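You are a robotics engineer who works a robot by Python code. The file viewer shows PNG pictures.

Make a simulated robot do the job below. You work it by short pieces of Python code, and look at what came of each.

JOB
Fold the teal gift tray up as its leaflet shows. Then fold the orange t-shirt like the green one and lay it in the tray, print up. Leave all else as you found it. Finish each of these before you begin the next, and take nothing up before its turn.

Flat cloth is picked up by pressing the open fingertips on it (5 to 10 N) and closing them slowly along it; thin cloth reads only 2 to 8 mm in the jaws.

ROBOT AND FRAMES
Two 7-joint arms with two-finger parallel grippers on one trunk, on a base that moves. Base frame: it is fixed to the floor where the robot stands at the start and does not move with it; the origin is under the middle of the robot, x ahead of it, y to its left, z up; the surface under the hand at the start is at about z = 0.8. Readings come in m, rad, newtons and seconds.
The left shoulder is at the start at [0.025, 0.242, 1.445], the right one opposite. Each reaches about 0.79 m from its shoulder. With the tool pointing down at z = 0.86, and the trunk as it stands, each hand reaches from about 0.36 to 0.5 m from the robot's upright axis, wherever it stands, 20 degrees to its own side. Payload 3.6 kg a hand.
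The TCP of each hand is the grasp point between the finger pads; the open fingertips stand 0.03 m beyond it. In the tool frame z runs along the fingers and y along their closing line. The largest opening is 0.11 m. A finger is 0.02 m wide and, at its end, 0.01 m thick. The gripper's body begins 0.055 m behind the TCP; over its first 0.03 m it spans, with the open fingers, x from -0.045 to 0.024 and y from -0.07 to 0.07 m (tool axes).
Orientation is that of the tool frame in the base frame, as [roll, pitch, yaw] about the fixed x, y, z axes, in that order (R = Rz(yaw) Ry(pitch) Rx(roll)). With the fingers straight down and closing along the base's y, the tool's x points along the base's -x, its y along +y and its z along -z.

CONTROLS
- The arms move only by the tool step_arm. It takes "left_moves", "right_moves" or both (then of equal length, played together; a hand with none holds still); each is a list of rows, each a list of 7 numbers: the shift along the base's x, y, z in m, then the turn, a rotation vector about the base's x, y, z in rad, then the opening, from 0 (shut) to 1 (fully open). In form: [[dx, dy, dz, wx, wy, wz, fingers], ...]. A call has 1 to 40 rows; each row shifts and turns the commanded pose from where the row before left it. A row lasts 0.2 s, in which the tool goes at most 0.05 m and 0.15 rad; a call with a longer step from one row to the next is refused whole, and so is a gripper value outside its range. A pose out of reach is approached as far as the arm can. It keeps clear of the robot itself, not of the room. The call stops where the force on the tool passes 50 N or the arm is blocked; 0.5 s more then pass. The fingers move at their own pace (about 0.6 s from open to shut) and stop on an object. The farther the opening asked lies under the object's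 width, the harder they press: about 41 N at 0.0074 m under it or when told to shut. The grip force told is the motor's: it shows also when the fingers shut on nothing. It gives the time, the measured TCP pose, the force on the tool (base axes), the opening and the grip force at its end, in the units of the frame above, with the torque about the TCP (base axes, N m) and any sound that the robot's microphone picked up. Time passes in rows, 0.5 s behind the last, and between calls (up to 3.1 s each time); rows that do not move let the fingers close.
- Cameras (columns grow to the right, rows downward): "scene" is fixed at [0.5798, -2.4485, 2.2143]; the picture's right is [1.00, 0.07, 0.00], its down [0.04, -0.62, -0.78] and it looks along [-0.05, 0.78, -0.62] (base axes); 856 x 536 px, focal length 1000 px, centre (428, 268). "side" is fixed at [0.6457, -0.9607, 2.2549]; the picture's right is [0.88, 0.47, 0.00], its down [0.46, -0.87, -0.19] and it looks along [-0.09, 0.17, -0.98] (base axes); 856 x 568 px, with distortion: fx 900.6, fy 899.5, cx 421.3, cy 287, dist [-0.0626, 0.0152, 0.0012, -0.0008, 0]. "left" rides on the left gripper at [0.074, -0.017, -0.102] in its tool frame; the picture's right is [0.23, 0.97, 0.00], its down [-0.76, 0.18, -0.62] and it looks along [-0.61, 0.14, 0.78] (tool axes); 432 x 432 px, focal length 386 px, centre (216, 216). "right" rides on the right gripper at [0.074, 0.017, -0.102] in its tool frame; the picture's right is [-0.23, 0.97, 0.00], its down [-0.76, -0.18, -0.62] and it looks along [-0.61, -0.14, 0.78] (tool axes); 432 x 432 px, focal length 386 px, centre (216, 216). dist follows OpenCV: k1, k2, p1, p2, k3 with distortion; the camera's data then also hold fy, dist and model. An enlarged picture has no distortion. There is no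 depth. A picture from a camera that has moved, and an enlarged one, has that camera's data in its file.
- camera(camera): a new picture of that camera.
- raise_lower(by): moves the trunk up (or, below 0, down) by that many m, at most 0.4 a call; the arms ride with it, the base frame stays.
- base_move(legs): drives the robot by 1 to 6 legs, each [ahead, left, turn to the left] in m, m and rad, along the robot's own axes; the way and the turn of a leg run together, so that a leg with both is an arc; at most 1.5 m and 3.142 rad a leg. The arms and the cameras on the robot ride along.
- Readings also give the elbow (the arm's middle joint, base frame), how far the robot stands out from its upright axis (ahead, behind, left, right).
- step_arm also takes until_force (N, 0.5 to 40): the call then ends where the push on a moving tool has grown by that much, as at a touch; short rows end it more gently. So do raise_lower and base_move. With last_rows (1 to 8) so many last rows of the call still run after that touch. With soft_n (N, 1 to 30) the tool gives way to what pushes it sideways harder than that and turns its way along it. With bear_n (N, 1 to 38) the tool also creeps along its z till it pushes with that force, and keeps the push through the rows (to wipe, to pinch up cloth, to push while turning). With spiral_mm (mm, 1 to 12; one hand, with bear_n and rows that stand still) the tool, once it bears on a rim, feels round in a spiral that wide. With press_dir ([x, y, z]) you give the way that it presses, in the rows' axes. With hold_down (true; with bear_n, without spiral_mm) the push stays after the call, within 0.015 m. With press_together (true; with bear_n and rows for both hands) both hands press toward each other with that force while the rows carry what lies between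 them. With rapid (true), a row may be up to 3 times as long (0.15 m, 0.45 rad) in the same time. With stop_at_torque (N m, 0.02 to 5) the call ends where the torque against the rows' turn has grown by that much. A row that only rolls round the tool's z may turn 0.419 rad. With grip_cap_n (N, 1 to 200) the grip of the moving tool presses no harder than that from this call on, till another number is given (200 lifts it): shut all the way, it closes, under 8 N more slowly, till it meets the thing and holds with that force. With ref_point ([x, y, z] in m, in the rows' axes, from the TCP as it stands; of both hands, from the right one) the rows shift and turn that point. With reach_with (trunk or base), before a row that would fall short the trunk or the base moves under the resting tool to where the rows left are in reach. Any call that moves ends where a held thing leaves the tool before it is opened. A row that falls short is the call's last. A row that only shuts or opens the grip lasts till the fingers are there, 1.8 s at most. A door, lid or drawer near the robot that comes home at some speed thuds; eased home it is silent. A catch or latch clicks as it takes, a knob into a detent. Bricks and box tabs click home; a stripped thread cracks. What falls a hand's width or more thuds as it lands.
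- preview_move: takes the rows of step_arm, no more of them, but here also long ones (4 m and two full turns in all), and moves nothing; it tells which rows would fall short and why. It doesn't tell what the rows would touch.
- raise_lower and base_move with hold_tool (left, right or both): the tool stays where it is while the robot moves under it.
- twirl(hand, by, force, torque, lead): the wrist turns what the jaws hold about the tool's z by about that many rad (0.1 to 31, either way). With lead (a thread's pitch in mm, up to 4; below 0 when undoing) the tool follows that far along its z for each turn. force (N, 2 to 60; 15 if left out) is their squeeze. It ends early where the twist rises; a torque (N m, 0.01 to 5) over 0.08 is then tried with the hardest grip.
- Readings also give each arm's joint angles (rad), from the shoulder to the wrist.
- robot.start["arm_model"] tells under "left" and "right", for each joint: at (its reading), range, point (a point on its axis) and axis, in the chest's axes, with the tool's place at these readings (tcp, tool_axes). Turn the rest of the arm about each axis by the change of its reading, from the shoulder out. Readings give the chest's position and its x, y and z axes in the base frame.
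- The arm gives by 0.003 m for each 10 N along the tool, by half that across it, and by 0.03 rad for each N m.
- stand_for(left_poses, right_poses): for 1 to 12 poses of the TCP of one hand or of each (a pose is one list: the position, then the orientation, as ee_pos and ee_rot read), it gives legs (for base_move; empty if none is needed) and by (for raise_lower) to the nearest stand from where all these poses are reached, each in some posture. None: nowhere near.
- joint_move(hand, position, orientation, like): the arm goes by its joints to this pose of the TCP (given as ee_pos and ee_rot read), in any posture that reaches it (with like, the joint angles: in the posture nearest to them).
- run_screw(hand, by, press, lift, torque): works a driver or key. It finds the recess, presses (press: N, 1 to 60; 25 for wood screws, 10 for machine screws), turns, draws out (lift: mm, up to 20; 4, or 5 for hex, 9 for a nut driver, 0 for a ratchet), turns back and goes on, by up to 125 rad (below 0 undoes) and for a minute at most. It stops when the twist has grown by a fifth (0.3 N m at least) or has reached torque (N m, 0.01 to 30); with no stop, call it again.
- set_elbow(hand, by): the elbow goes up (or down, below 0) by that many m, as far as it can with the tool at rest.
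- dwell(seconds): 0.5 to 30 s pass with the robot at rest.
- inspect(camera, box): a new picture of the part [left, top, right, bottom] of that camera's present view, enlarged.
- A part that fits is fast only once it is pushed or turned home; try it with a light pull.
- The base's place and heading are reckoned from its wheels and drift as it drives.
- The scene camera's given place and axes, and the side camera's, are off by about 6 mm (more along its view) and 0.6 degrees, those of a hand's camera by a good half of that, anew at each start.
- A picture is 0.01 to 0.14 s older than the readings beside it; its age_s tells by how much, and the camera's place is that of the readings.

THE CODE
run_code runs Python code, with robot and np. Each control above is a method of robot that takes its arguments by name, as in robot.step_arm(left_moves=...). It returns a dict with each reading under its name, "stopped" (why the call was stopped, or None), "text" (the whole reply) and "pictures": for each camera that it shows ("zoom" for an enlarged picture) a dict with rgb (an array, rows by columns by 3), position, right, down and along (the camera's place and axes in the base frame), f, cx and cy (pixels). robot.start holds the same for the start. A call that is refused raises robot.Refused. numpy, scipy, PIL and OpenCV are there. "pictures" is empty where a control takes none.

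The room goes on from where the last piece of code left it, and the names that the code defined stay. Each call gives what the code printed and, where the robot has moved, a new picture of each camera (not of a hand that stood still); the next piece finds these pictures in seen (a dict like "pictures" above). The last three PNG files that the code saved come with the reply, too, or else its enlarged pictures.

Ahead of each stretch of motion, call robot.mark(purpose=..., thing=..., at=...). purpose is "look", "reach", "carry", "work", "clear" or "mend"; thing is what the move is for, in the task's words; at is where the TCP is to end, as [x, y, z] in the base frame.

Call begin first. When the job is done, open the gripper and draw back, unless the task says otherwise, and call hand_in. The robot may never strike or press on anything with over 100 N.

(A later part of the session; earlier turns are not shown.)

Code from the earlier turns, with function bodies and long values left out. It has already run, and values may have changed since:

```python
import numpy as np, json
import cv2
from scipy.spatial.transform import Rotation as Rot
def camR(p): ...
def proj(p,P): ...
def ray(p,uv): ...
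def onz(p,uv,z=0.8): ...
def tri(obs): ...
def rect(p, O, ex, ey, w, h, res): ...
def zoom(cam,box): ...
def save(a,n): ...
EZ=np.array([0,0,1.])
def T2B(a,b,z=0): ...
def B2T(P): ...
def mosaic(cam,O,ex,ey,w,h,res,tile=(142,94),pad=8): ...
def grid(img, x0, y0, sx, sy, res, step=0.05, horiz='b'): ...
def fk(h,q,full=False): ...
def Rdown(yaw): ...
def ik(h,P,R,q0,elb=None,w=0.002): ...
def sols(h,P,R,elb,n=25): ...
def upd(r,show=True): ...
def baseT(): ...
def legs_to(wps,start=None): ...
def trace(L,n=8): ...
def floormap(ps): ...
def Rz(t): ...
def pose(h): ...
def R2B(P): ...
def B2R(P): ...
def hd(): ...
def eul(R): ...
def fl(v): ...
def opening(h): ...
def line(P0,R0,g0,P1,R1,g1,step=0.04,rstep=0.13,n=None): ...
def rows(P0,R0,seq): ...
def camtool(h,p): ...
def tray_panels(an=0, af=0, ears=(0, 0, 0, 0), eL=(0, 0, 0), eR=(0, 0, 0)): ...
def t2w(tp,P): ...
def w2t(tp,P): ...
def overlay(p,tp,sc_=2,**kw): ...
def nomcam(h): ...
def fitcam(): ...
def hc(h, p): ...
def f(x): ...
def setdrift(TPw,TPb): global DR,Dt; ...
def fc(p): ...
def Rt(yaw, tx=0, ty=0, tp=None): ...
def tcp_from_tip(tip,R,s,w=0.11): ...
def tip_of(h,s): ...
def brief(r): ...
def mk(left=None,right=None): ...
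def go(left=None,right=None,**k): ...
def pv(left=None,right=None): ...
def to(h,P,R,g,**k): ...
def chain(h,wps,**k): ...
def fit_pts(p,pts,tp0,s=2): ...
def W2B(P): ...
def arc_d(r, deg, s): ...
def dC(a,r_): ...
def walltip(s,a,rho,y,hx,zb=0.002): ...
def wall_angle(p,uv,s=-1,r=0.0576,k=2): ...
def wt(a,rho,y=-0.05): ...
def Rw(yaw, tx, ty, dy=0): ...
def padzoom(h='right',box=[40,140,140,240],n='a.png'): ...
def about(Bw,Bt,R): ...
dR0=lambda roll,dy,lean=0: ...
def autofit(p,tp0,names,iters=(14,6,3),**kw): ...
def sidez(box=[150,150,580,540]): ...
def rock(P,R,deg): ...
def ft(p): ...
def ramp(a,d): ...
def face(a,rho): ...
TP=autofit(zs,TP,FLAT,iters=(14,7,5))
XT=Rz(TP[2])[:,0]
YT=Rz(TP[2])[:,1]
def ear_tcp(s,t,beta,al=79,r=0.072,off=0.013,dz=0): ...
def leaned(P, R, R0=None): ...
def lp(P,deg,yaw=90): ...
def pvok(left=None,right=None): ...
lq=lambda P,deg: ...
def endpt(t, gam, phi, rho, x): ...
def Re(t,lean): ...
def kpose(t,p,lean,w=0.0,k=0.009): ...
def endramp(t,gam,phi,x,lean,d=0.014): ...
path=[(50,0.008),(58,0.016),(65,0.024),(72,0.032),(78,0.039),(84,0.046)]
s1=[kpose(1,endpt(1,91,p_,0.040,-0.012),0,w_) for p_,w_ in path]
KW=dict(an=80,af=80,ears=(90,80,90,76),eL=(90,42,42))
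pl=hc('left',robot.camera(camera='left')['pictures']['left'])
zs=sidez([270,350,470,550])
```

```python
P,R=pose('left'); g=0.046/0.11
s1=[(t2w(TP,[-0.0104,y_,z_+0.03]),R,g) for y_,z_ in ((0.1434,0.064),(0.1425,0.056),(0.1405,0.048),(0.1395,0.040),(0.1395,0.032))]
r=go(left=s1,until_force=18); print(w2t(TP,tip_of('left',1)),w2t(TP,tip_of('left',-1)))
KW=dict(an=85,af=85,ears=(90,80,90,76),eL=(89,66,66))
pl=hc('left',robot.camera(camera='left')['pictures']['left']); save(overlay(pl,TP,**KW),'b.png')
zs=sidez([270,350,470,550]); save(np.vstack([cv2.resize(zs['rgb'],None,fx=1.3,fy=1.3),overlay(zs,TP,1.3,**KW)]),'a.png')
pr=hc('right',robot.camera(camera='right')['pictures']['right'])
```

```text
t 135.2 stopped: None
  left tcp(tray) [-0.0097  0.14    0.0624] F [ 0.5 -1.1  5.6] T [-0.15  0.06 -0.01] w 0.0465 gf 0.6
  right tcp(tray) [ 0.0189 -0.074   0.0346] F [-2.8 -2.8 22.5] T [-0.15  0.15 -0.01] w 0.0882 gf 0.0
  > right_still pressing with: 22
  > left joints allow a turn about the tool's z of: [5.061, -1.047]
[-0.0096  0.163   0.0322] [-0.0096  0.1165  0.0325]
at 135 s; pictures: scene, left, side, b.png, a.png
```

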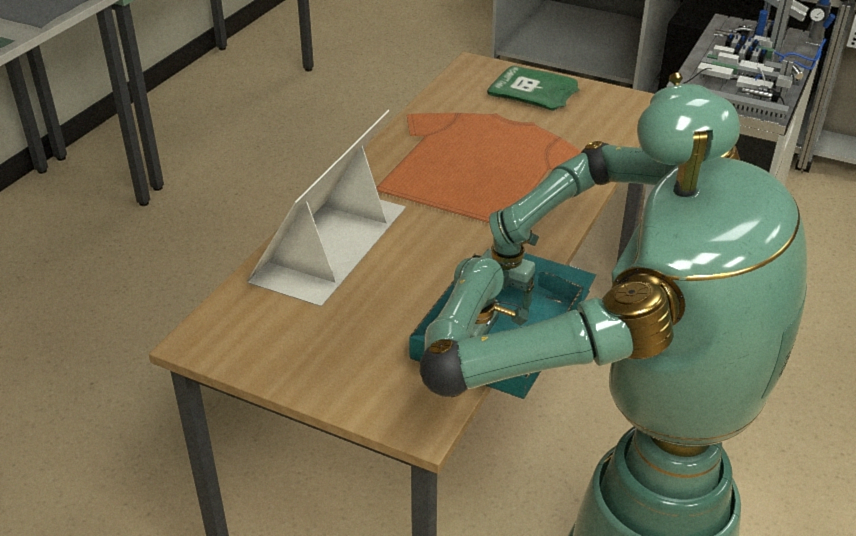

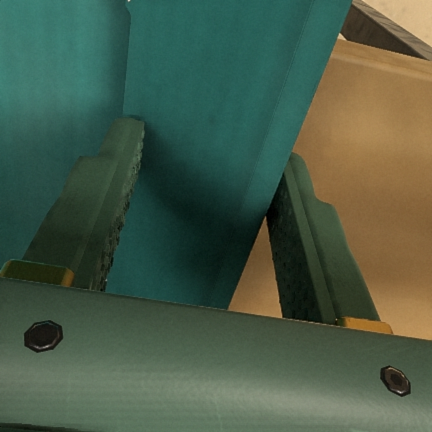

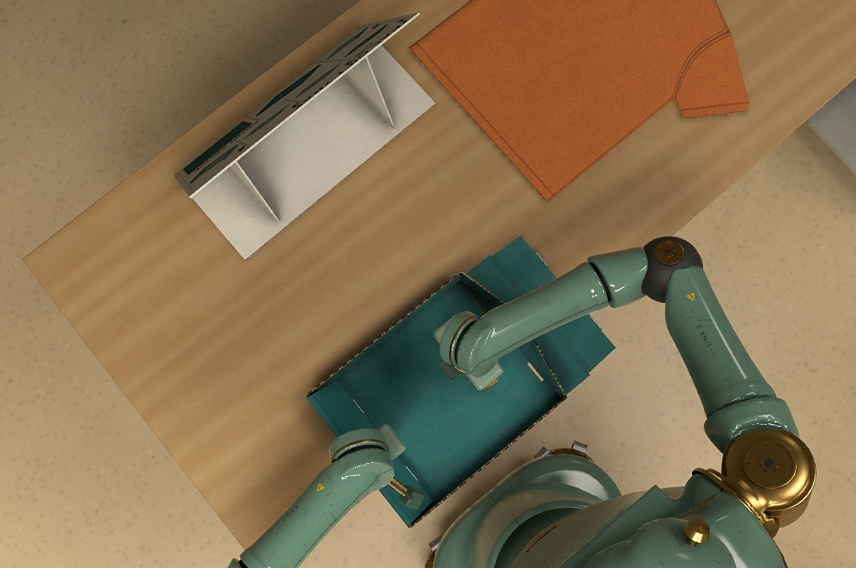

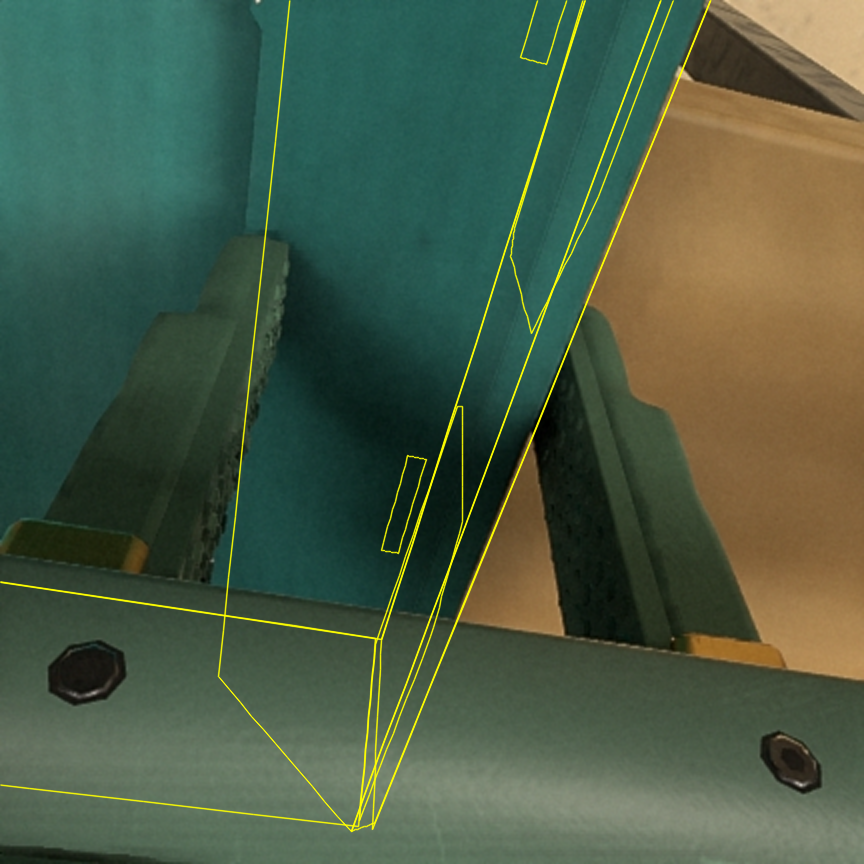

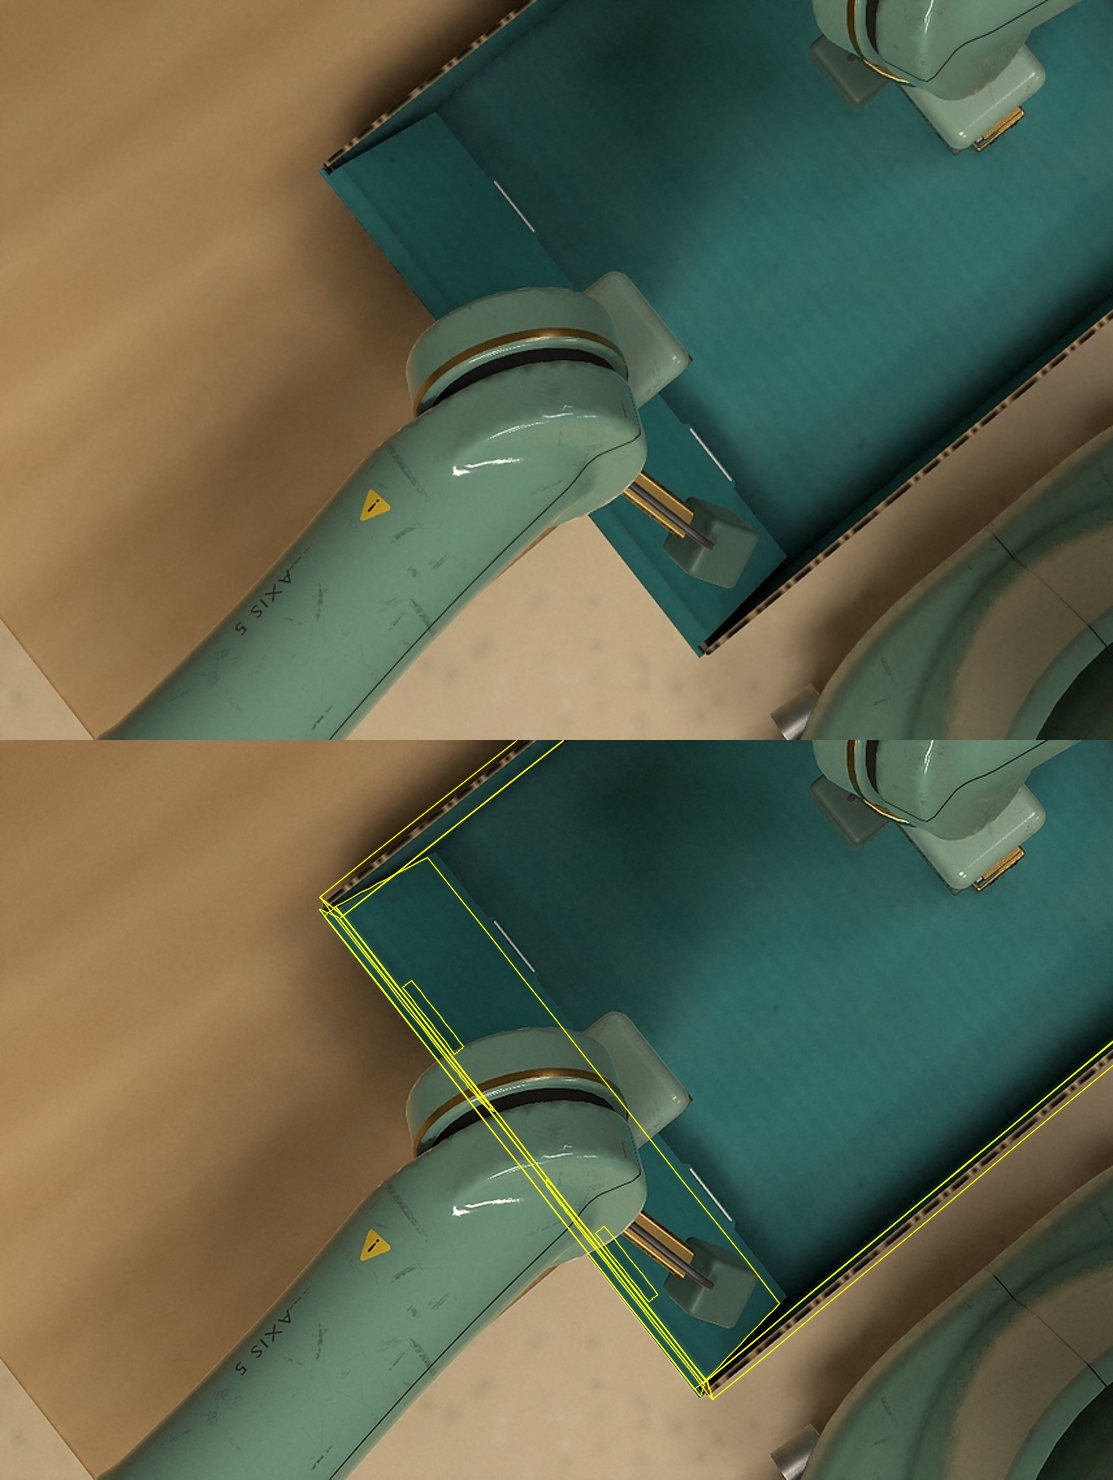

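```python
s1=[(t2w(TP,[-0.0097,yo-w_/2,z_+0.03]),R,w_/0.11) for yo,w_,z_ in ((0.163,0.040,0.028),(0.1628,0.034,0.025),(0.1625,0.028,0.023),(0.162,0.022,0.022),(0.1615,0.016,0.022),(0.1615,0.016,0.022))]
r=go(left=s1,grip_cap_n=22); print(w2t(TP,tip_of('left',1)),w2t(TP,tip_of('left',-1)))
KW=dict(an=89,af=89,ears=(90,80,90,76),eL=(89,85,85))
pl=hc('left',robot.camera(camera='left')['pictures']['left']); save(overlay(pl,TP,**KW),'b.png')
zs=sidez([270,350,470,550]); save(cv2.resize(zs['rgb'],None,fx=1.5,fy=1.5),'a.png')
```

```text
t 136.8 stopped: None
  left tcp(tray) [-0.0102  0.1508  0.0515] F [ 1.4 -7.4  4.7] T [-0.27  0.14 -0.12] w 0.0222 gf 19.3
  right tcp(tray) [ 0.019  -0.0734  0.0346] F [-2.3 -0.4 22.4] T [-0.1   0.14 -0.03] w 0.0882 gf 0.0
  > right_still pressing with: 22
  > left joints allow a turn about the tool's z of: [4.887, -1.047]
[-0.01    0.1612  0.0212] [-0.01    0.139   0.0217]
at 137 s; pictures: scene, left, side, b.png, a.png
```

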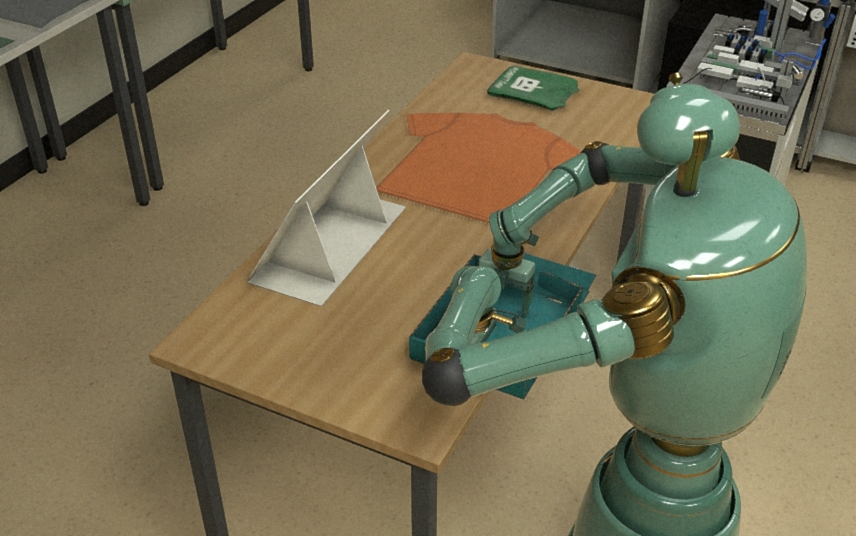

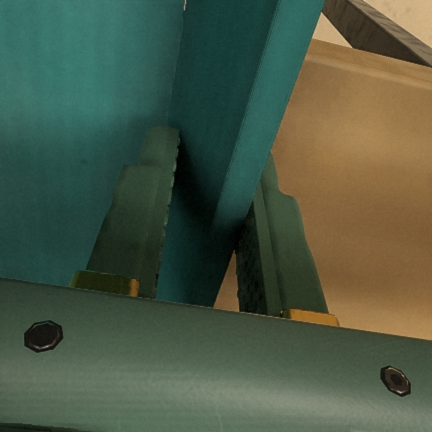

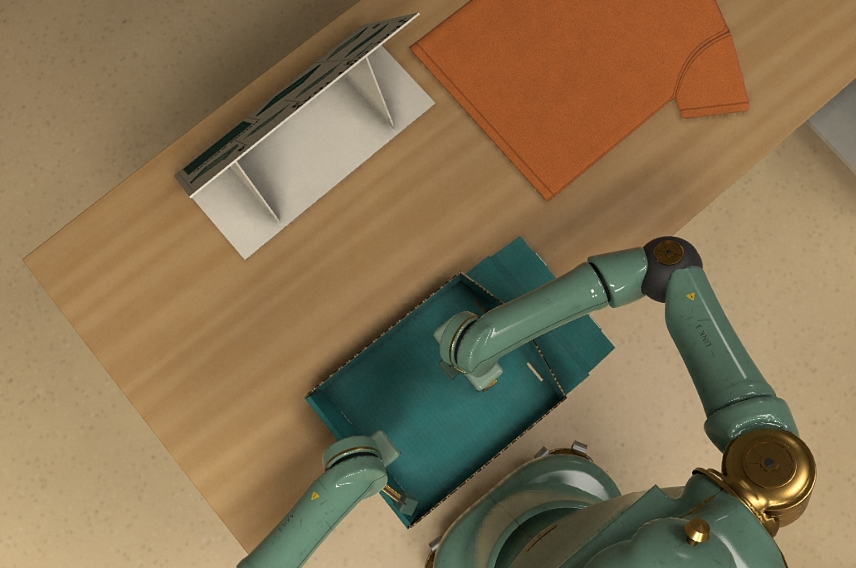

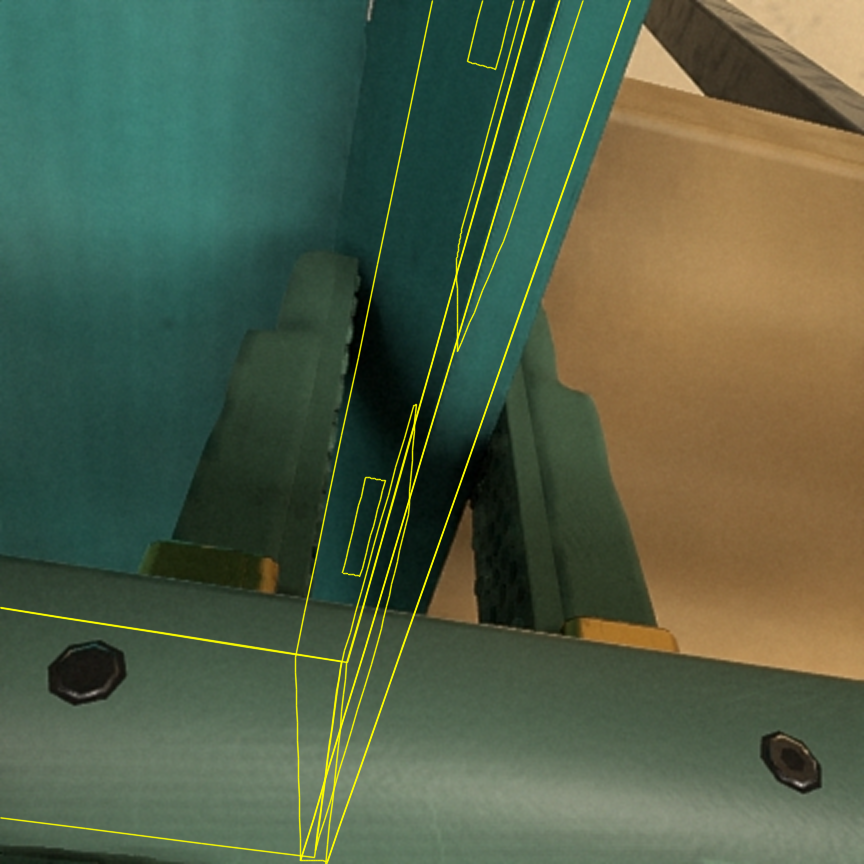

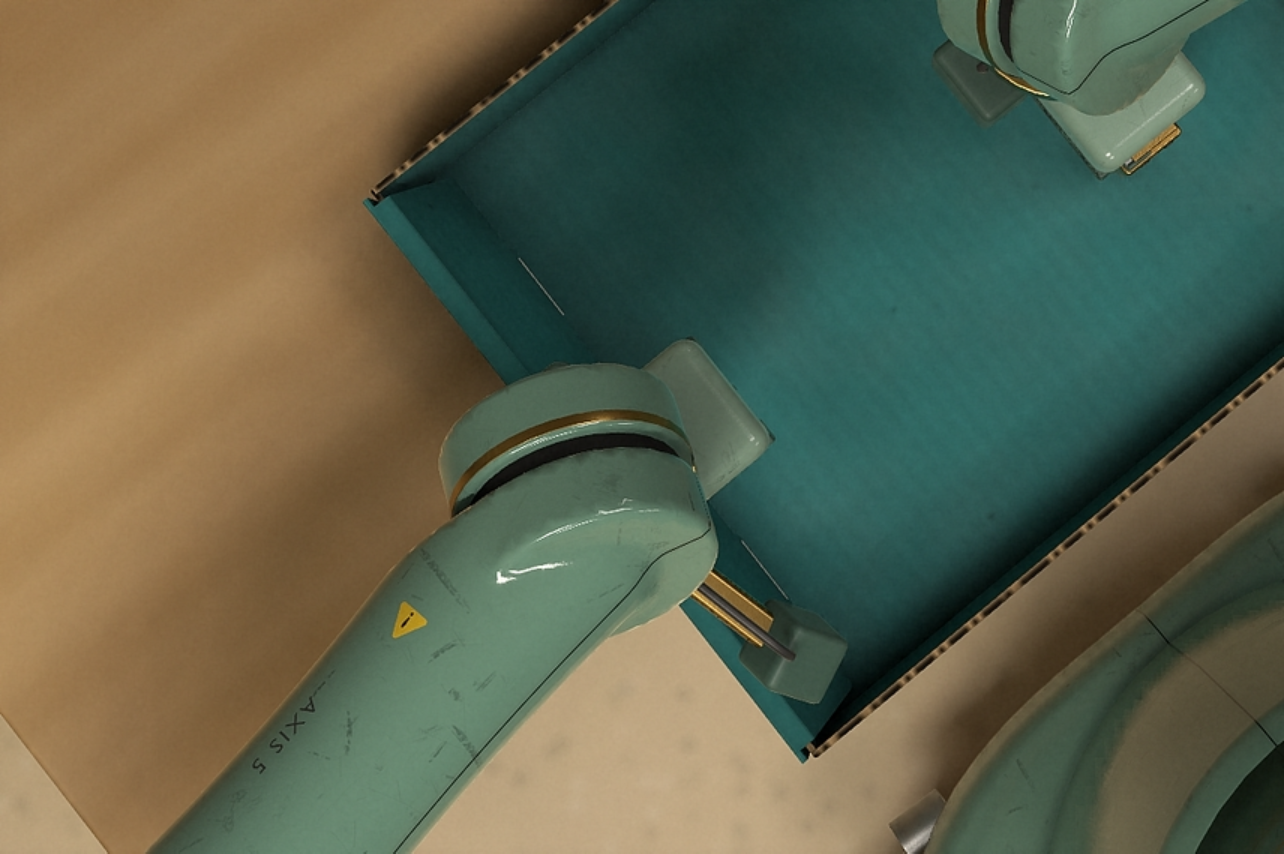

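```python
def onplane(p,uv,ax,val):
    o,d=ray(p,uv); o=w2t(TP,o); d=d@Rz(TP[2]); return o+d*(val-o[ax])/d[ax]
for uv in ((519,258),(563,314),(743,542),(790,600),(437,180)): print(uv,onplane(zs,np.array(uv)/1.5,2,0.002).round(4))
for uv in ((363,203),(383,199),(803,763),(506,385),(527,373),(470,295)): print('top',uv,onplane(zs,np.array(uv)/1.5,2,0.061).round(4))
z=hc('left',zoom('left',[130,0,340,210])); save(cv2.resize((255*(z['rgb']/255.)**0.6).astype(np.uint8),None,fx=2,fy=2),'a.png')
z2=sidez([295,375,385,435]); save(cv2.resize((255*(z2['rgb']/255.)**0.6).astype(np.uint8),None,fx=1.5,fy=1.5),'b.png')
z3=fc(zoom('scene',[395,310,495,375])); save(cv2.resize((255*(z3['rgb']/255.)**0.6).astype(np.uint8),None,fx=1.5,fy=1.5),'c.png')
```

```text
(519, 258) [0.0812 0.1322 0.002 ]
(563, 314) [0.0542 0.1323 0.002 ]
(743, 542) [-0.0547  0.1321  0.002 ]
(790, 600) [-0.0823  0.1317  0.002 ]
(437, 180) [0.1242 0.1384 0.002 ]
top (363, 203) [0.127  0.1622 0.061 ]
top (383, 199) [0.1236 0.1557 0.061 ]
top (803, 763) [-0.1285  0.1615  0.061 ]
top (506, 385) [0.0424 0.162  0.061 ]
top (527, 373) [0.041  0.1534 0.061 ]
top (470, 295) [0.0761 0.1523 0.061 ]
at 137 s; pictures: a.png, b.png, c.png
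```

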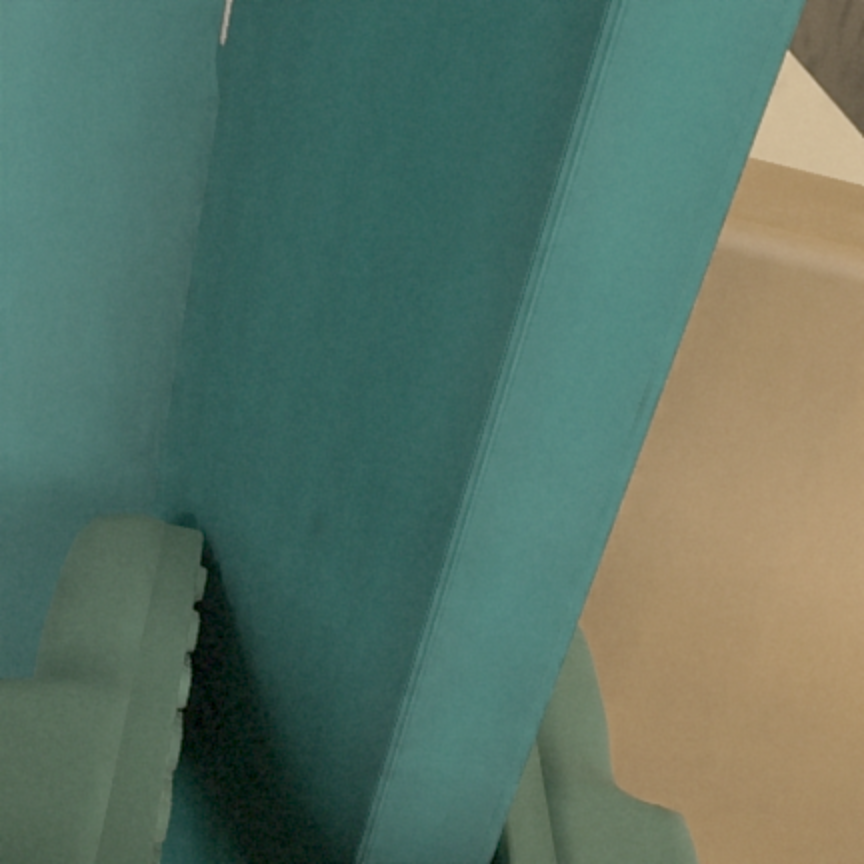

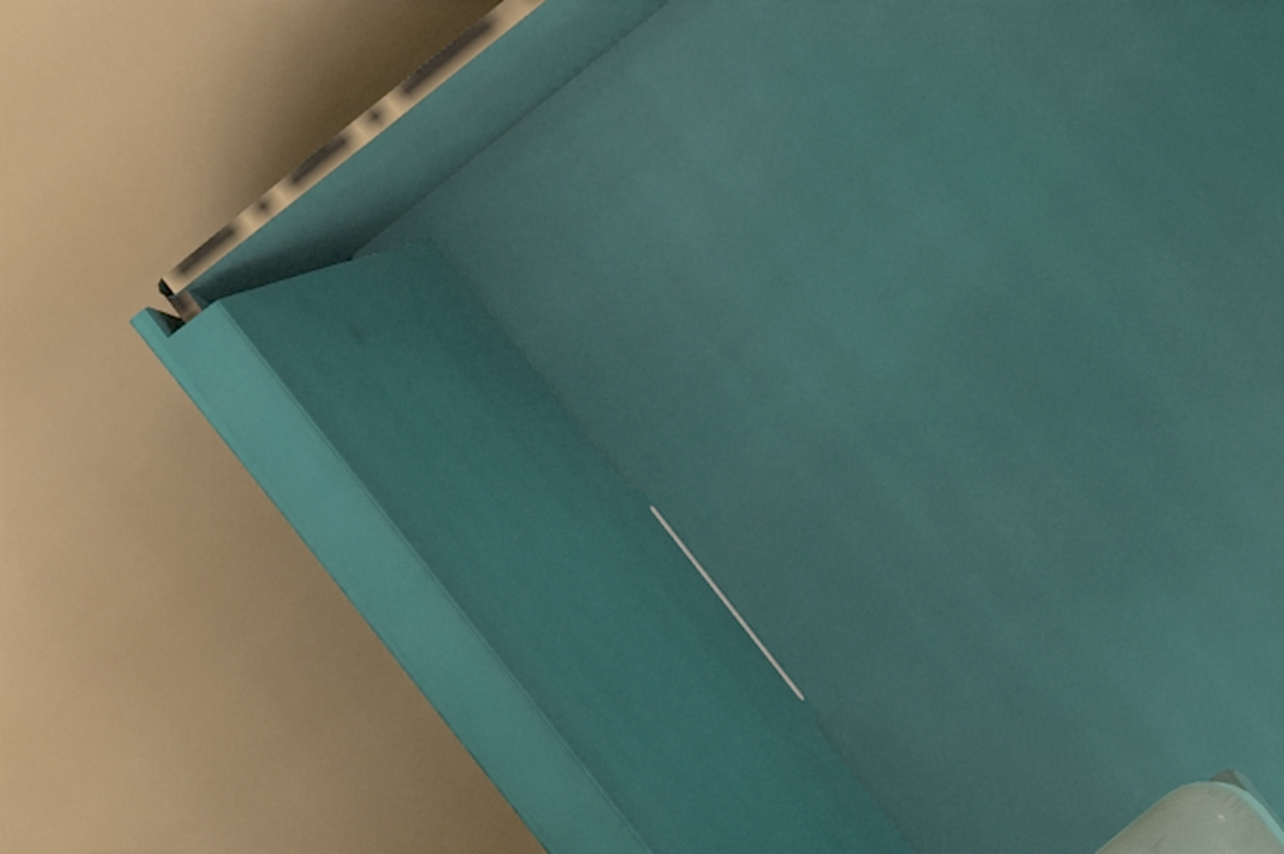

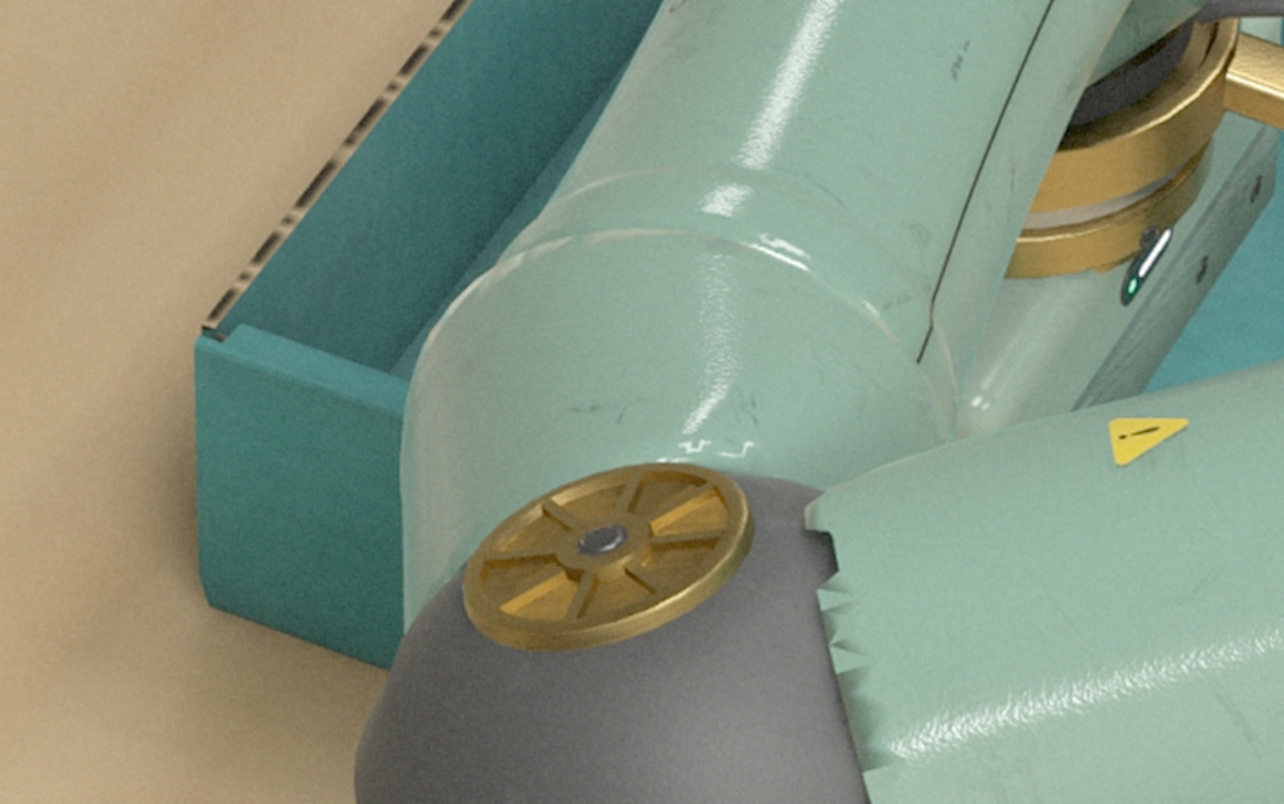

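```python
P,R=pose('left')
s1=[(P+YT*d_,R,0.0) for d_ in (0.001,0.002,0.003,0.003,0.003)]
r=go(left=s1,grip_cap_n=45); print(w2t(TP,tip_of('left',1)),w2t(TP,tip_of('left',-1)))
zs=sidez([270,350,470,550]); save(cv2.resize((255*(zs['rgb']/255.)**0.7).astype(np.uint8),None,fx=1.5,fy=1.5),'a.png')
```

```text
t 138.0 stopped: None
  left tcp(tray) [-0.0104  0.1525  0.0516] F [  1.2 -12.3   3.8] T [-0.76  0.02  0.  ] w 0.0195 gf 36.0
  right tcp(tray) [ 0.019  -0.0732  0.0347] F [-2.1  0.9 22.1] T [-0.09  0.15 -0.04] w 0.0882 gf 0.0
  > left_mean force: [3.82, 11.45, 3.71]
  > right_mean force: [1.5, -1.73, 22.2]
  > right_still pressing with: 22
  > left joints allow a turn about the tool's z of: [4.887, -1.047]
[-0.0102  0.1612  0.0212] [-0.0102  0.1417  0.0219]
at 138 s; pictures: scene, side, a.png
```

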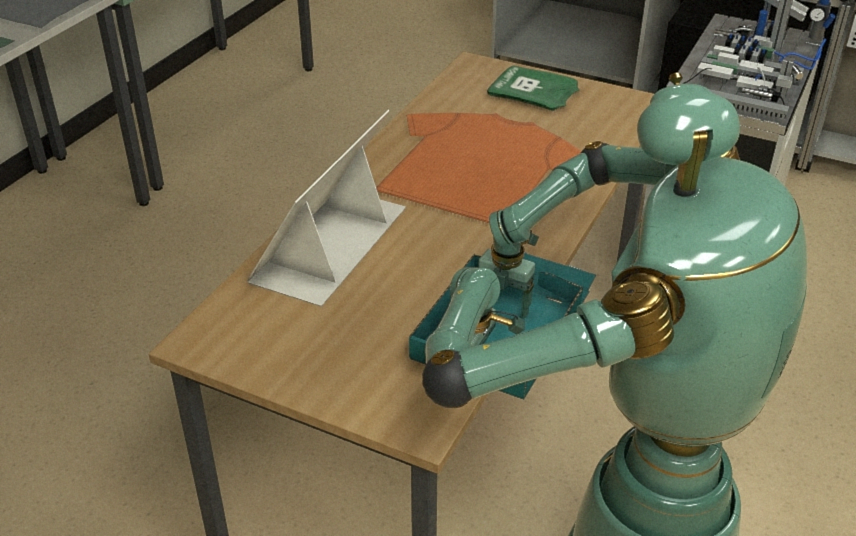

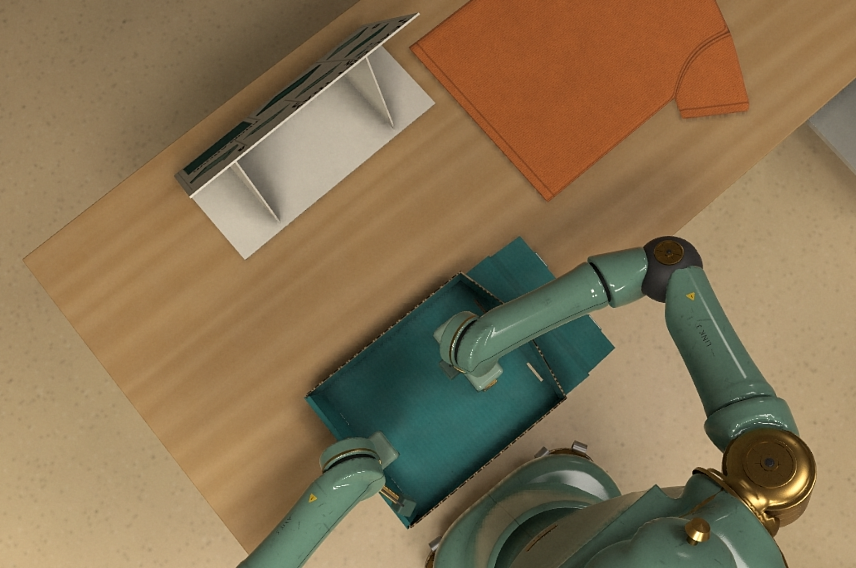

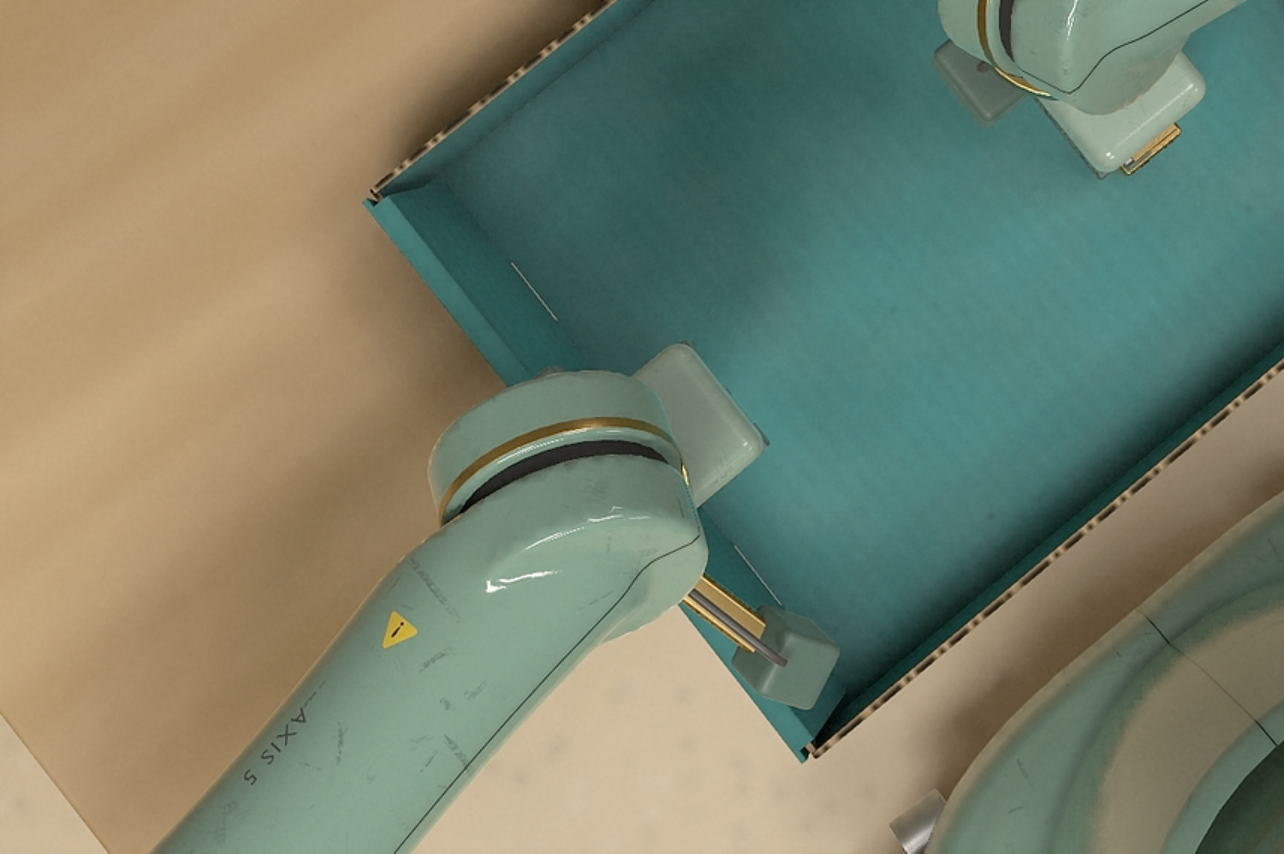

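```python
P,R=pose('left'); O=tip_of('left',1)
def rollabout(P,R,O,deg):
    Q=Rot.from_rotvec(XT*np.radians(deg)).as_matrix(); return O+Q@(P-O),Q@R
s1=[]
for a,dy in ((-3,0.0005),(-6,0.001),(-9,0.0015),(-9,0.0015),(-9,0.0015)):
    p_,r_=rollabout(P,R,O,a); s1.append((p_+YT*dy+EZ*0.0008*min(1,-a/6),r_,0.0))
print(w2t(TP,s1[-1][0]+s1[-1][1]@np.array([0,-0.00975,0.03])))
r=go(left=s1); print(w2t(TP,tip_of('left',1)),w2t(TP,tip_of('left',-1)))
zs=sidez([270,350,470,550]); save(cv2.resize((255*(zs['rgb']/255.)**0.7).astype(np.uint8),None,fx=1.5,fy=1.5),'a.png')
```

```text
[-0.0102  0.1436  0.0258]
t 139.1 stopped: None
  left tcp(tray) [-0.0103  0.1598  0.0517] F [ -1.2 -12.7   1.9] T [ 0.92 -0.15  0.04] w 0.0135 gf 41.0
  right tcp(tray) [ 0.019  -0.0722  0.0348] F [-1.1  4.  21.6] T [-0.05  0.18 -0.06] w 0.0882 gf 0.1
  > left_mean force: [6.34, 11.96, 1.87]
  > right_mean force: [-0.67, -4.33, 21.5]
  > right_still pressing with: 22
  > left joints allow a turn about the tool's z of: [4.712, -1.222]
[-0.0102  0.1623  0.021 ] [-0.0102  0.1489  0.0229]
at 139 s; pictures: scene, left, side, a.png
```

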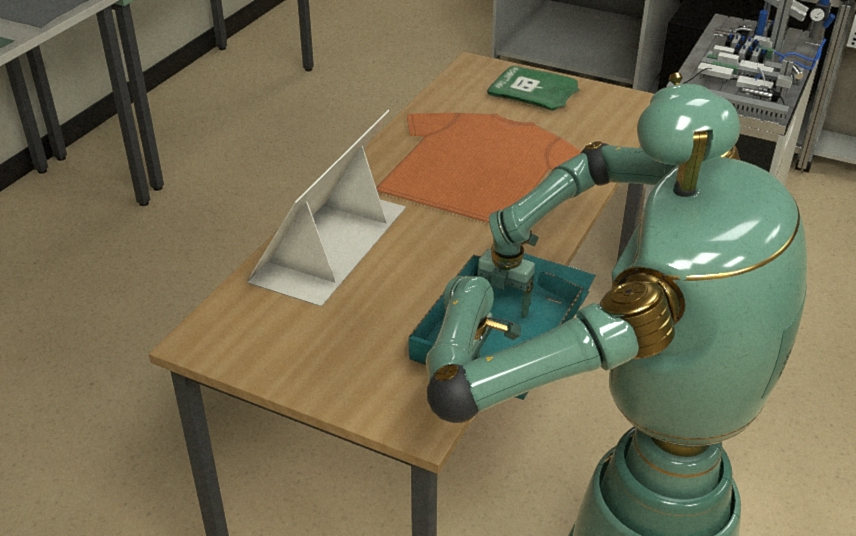

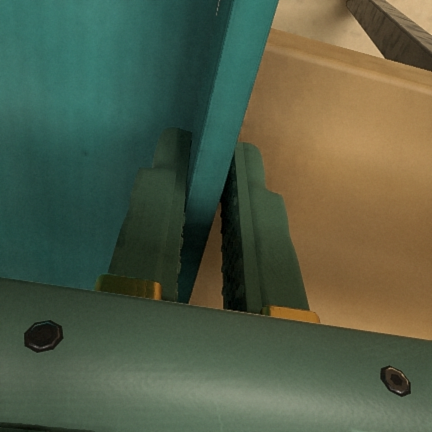

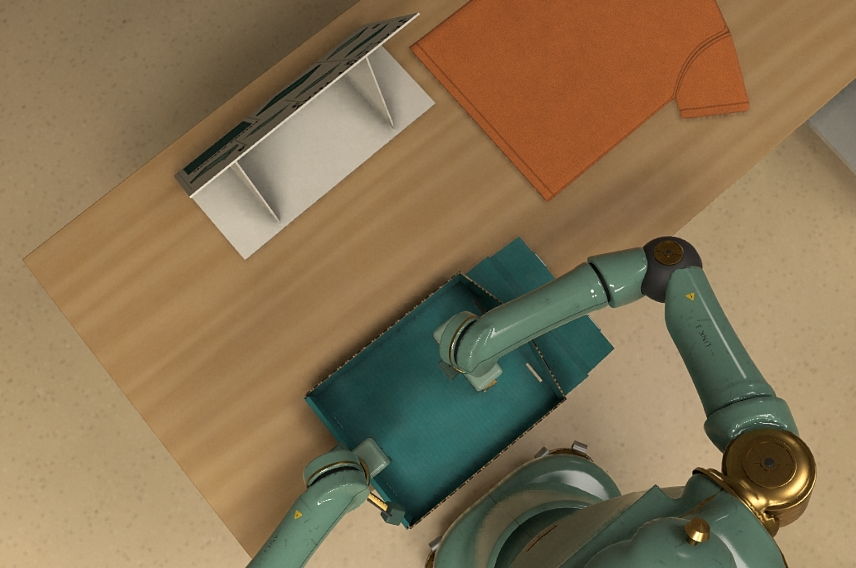

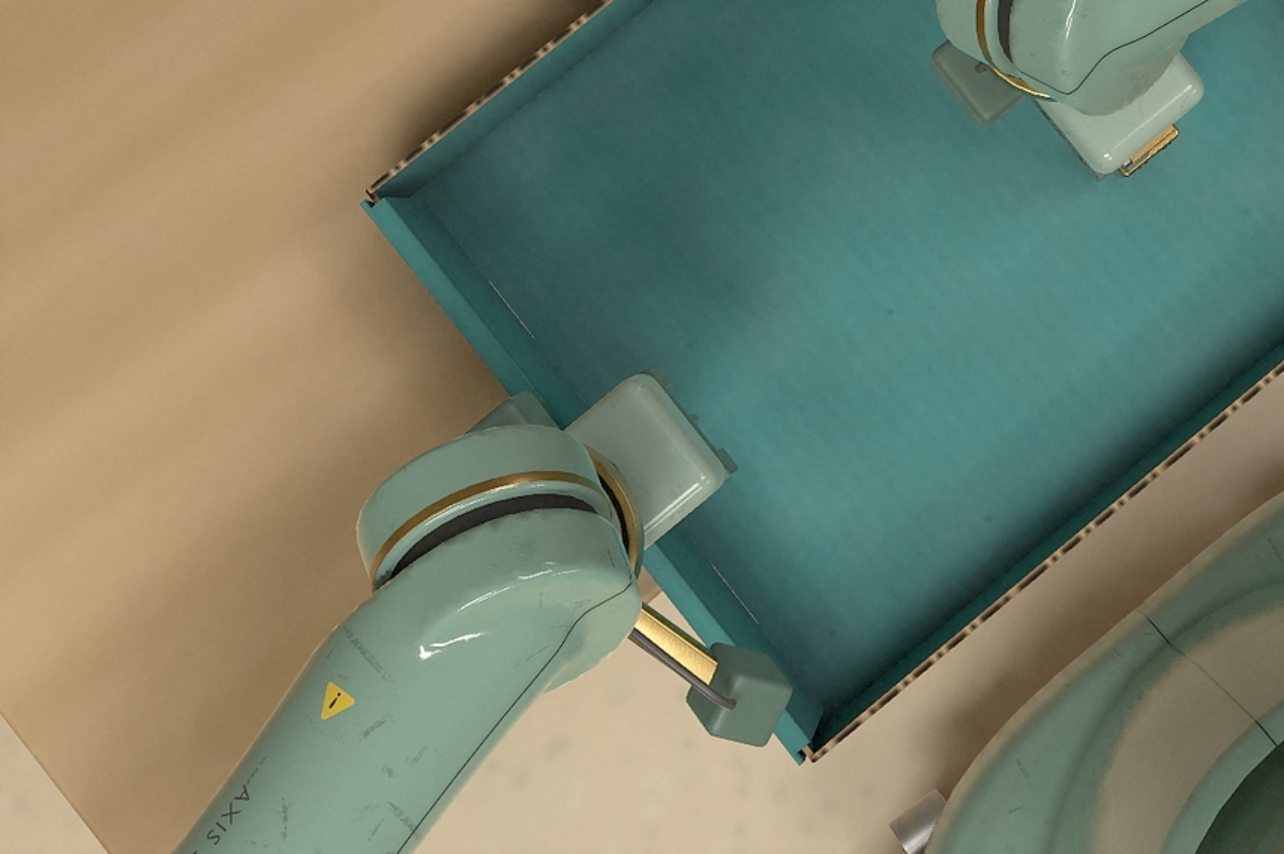

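```python
import inspect as _insp
import dis
from PIL import Image
ps={c:robot.camera(camera=c)['pictures'][c] for c in ['side','scene','left','right']}
save(ps['side']['rgb'],'a.png')
save(np.hstack([ps['left']['rgb'],ps['right']['rgb']]),'b.png')
save(ps['scene']['rgb'],'c.png')
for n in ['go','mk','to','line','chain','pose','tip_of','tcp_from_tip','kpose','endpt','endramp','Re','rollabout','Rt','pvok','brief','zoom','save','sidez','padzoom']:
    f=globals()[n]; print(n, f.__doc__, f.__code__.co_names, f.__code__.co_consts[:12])
```

```text
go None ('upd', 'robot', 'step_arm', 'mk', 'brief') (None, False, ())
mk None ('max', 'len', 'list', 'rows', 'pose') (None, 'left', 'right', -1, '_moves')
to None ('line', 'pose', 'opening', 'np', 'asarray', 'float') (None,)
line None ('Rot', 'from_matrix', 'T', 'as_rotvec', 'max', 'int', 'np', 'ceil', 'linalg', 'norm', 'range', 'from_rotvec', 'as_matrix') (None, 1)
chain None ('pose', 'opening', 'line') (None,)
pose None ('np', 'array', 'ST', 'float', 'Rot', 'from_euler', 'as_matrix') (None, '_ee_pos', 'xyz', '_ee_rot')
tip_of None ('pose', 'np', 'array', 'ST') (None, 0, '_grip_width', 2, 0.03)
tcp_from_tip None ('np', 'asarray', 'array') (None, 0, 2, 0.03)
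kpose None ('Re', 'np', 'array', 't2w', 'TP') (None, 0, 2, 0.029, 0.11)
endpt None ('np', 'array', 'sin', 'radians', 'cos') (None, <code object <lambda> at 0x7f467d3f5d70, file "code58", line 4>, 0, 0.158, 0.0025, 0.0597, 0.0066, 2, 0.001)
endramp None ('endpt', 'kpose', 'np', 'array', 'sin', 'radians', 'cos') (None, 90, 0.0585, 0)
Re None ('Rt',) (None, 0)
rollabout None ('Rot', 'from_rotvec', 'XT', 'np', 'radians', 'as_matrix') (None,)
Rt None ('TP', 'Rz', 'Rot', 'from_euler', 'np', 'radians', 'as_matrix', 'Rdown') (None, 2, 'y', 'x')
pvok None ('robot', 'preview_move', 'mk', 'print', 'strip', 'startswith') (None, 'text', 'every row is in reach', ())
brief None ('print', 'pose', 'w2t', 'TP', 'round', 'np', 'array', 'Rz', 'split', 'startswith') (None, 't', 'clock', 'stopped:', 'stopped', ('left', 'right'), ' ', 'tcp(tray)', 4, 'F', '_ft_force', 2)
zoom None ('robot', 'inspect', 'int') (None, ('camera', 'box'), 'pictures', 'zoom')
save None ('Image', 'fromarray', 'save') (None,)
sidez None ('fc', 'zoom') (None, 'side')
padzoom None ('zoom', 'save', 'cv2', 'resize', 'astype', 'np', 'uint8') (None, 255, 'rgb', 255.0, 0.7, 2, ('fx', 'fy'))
at 139 s; pictures: a.png, b.png, c.png
```

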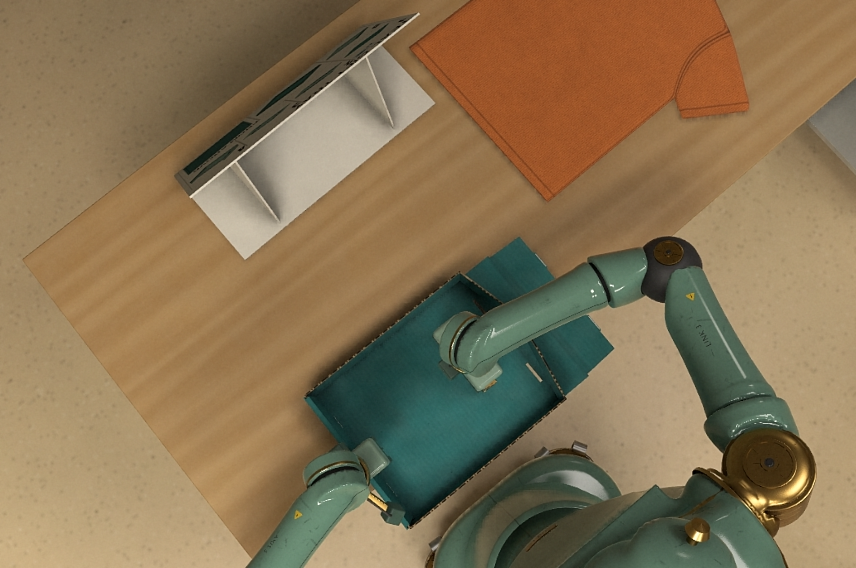

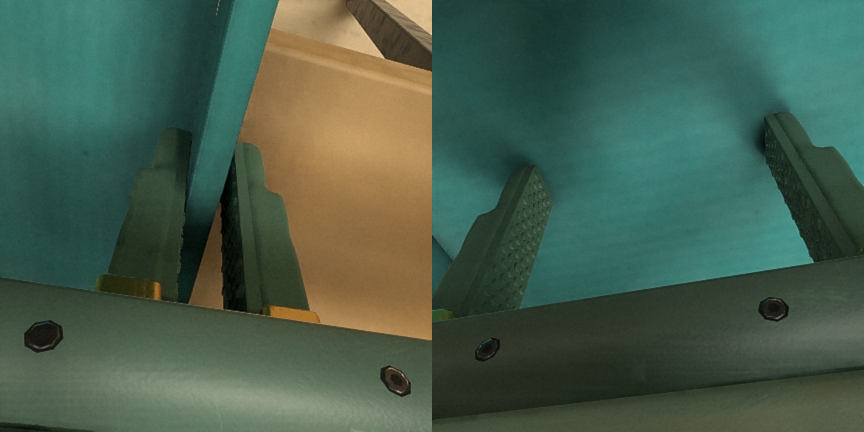

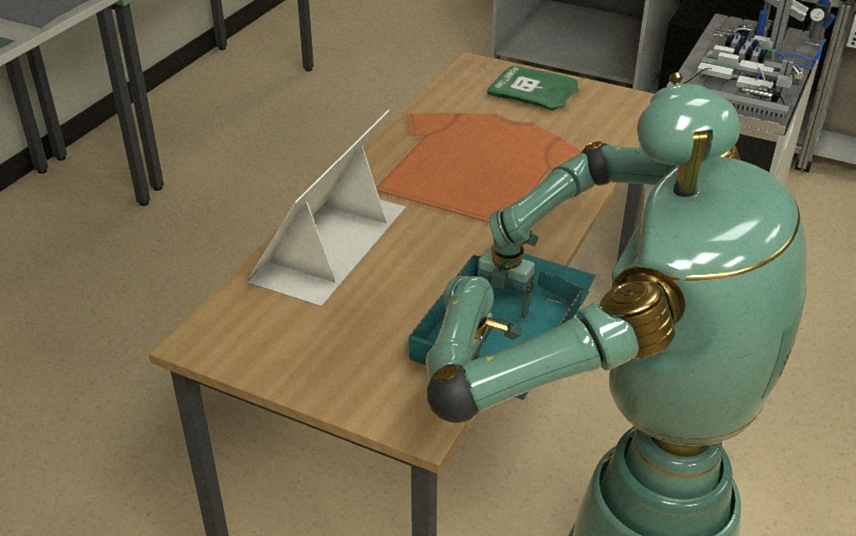

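```python
import cv2
def gam(im,g=0.7): return (255*(im/255.)**g).astype(np.uint8)
z1=zoom('left',[130,0,330,200]); z2=zoom('left',[90,110,330,330])
save(gam(z1['rgb']),'a.png'); save(gam(z2['rgb']),'b.png')
z3=zoom('side',[290,360,470,540]); save(gam(z3['rgb']),'c.png')
for h in ['left','right']:
    P,R=pose(h); print(h,w2t(TP,P),[np.round(w2t(TP,tip_of(h,s)),4) for s in (1,-1)], np.round(np.array([XT,YT,[0,0,1]])@R,3))
dis.dis(rollabout); 
print(np.round(np.array([XT,YT,[0,0,1]])@Rt(0),3),np.round(np.array([XT,YT,[0,0,1]])@Rt(0,0,10),3),np.round(np.array([XT,YT,[0,0,1]])@Rt(0,10,0),3),sep='\n')
```

```text
left [-0.0103  0.1598  0.0517] [array([-0.0102,  0.1623,  0.021 ]), array([-0.0102,  0.1489,  0.0229])] [[-1.    -0.     0.005]
 [-0.001  0.99  -0.139]
 [-0.005 -0.139 -0.99 ]]
right [ 0.019  -0.0722  0.0348] [array([-0.0251, -0.0718,  0.0048]), array([ 0.0631, -0.072 ,  0.0047])] [[-0.003 -1.    -0.002]
 [-1.     0.003  0.009]
 [-0.009  0.002 -1.   ]]
  3           RESUME                   0

  4           LOAD_GLOBAL              0 (Rot)
              LOAD_ATTR                3 (from_rotvec + NULL|self)
              LOAD_GLOBAL              4 (XT)
              LOAD_GLOBAL              6 (np)
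              LOAD_ATTR                9 (radians + NULL|self)
              LOAD_FAST                3 (deg)
              CALL                     1
              BINARY_OP                5 (*)
              CALL                     1
              LOAD_ATTR               11 (as_matrix + NULL|self)
              CALL                     0
              STORE_FAST_LOAD_FAST    66 (Q, O)
              LOAD_FAST_LOAD_FAST     64 (Q, P)
              LOAD_FAST                2 (O)
              BINARY_OP               10 (-)
              BINARY_OP                4 (@)
              BINARY_OP                0 (+)
              LOAD_FAST_LOAD_FAST     65 (Q, R)
              BINARY_OP                4 (@)
              BUILD_TUPLE              2
              RETURN_VALUE
[[-1. -0.  0.]
 [ 0.  1.  0.]
 [ 0.  0. -1.]]
[[-1.     0.     0.   ]
 [ 0.     0.985  0.174]
 [ 0.     0.174 -0.985]]
[[-0.985 -0.     0.174]
 [ 0.     1.    -0.   ]
 [-0.174  0.    -0.985]]
at 139 s; pictures: a.png, b.png, c.png
```

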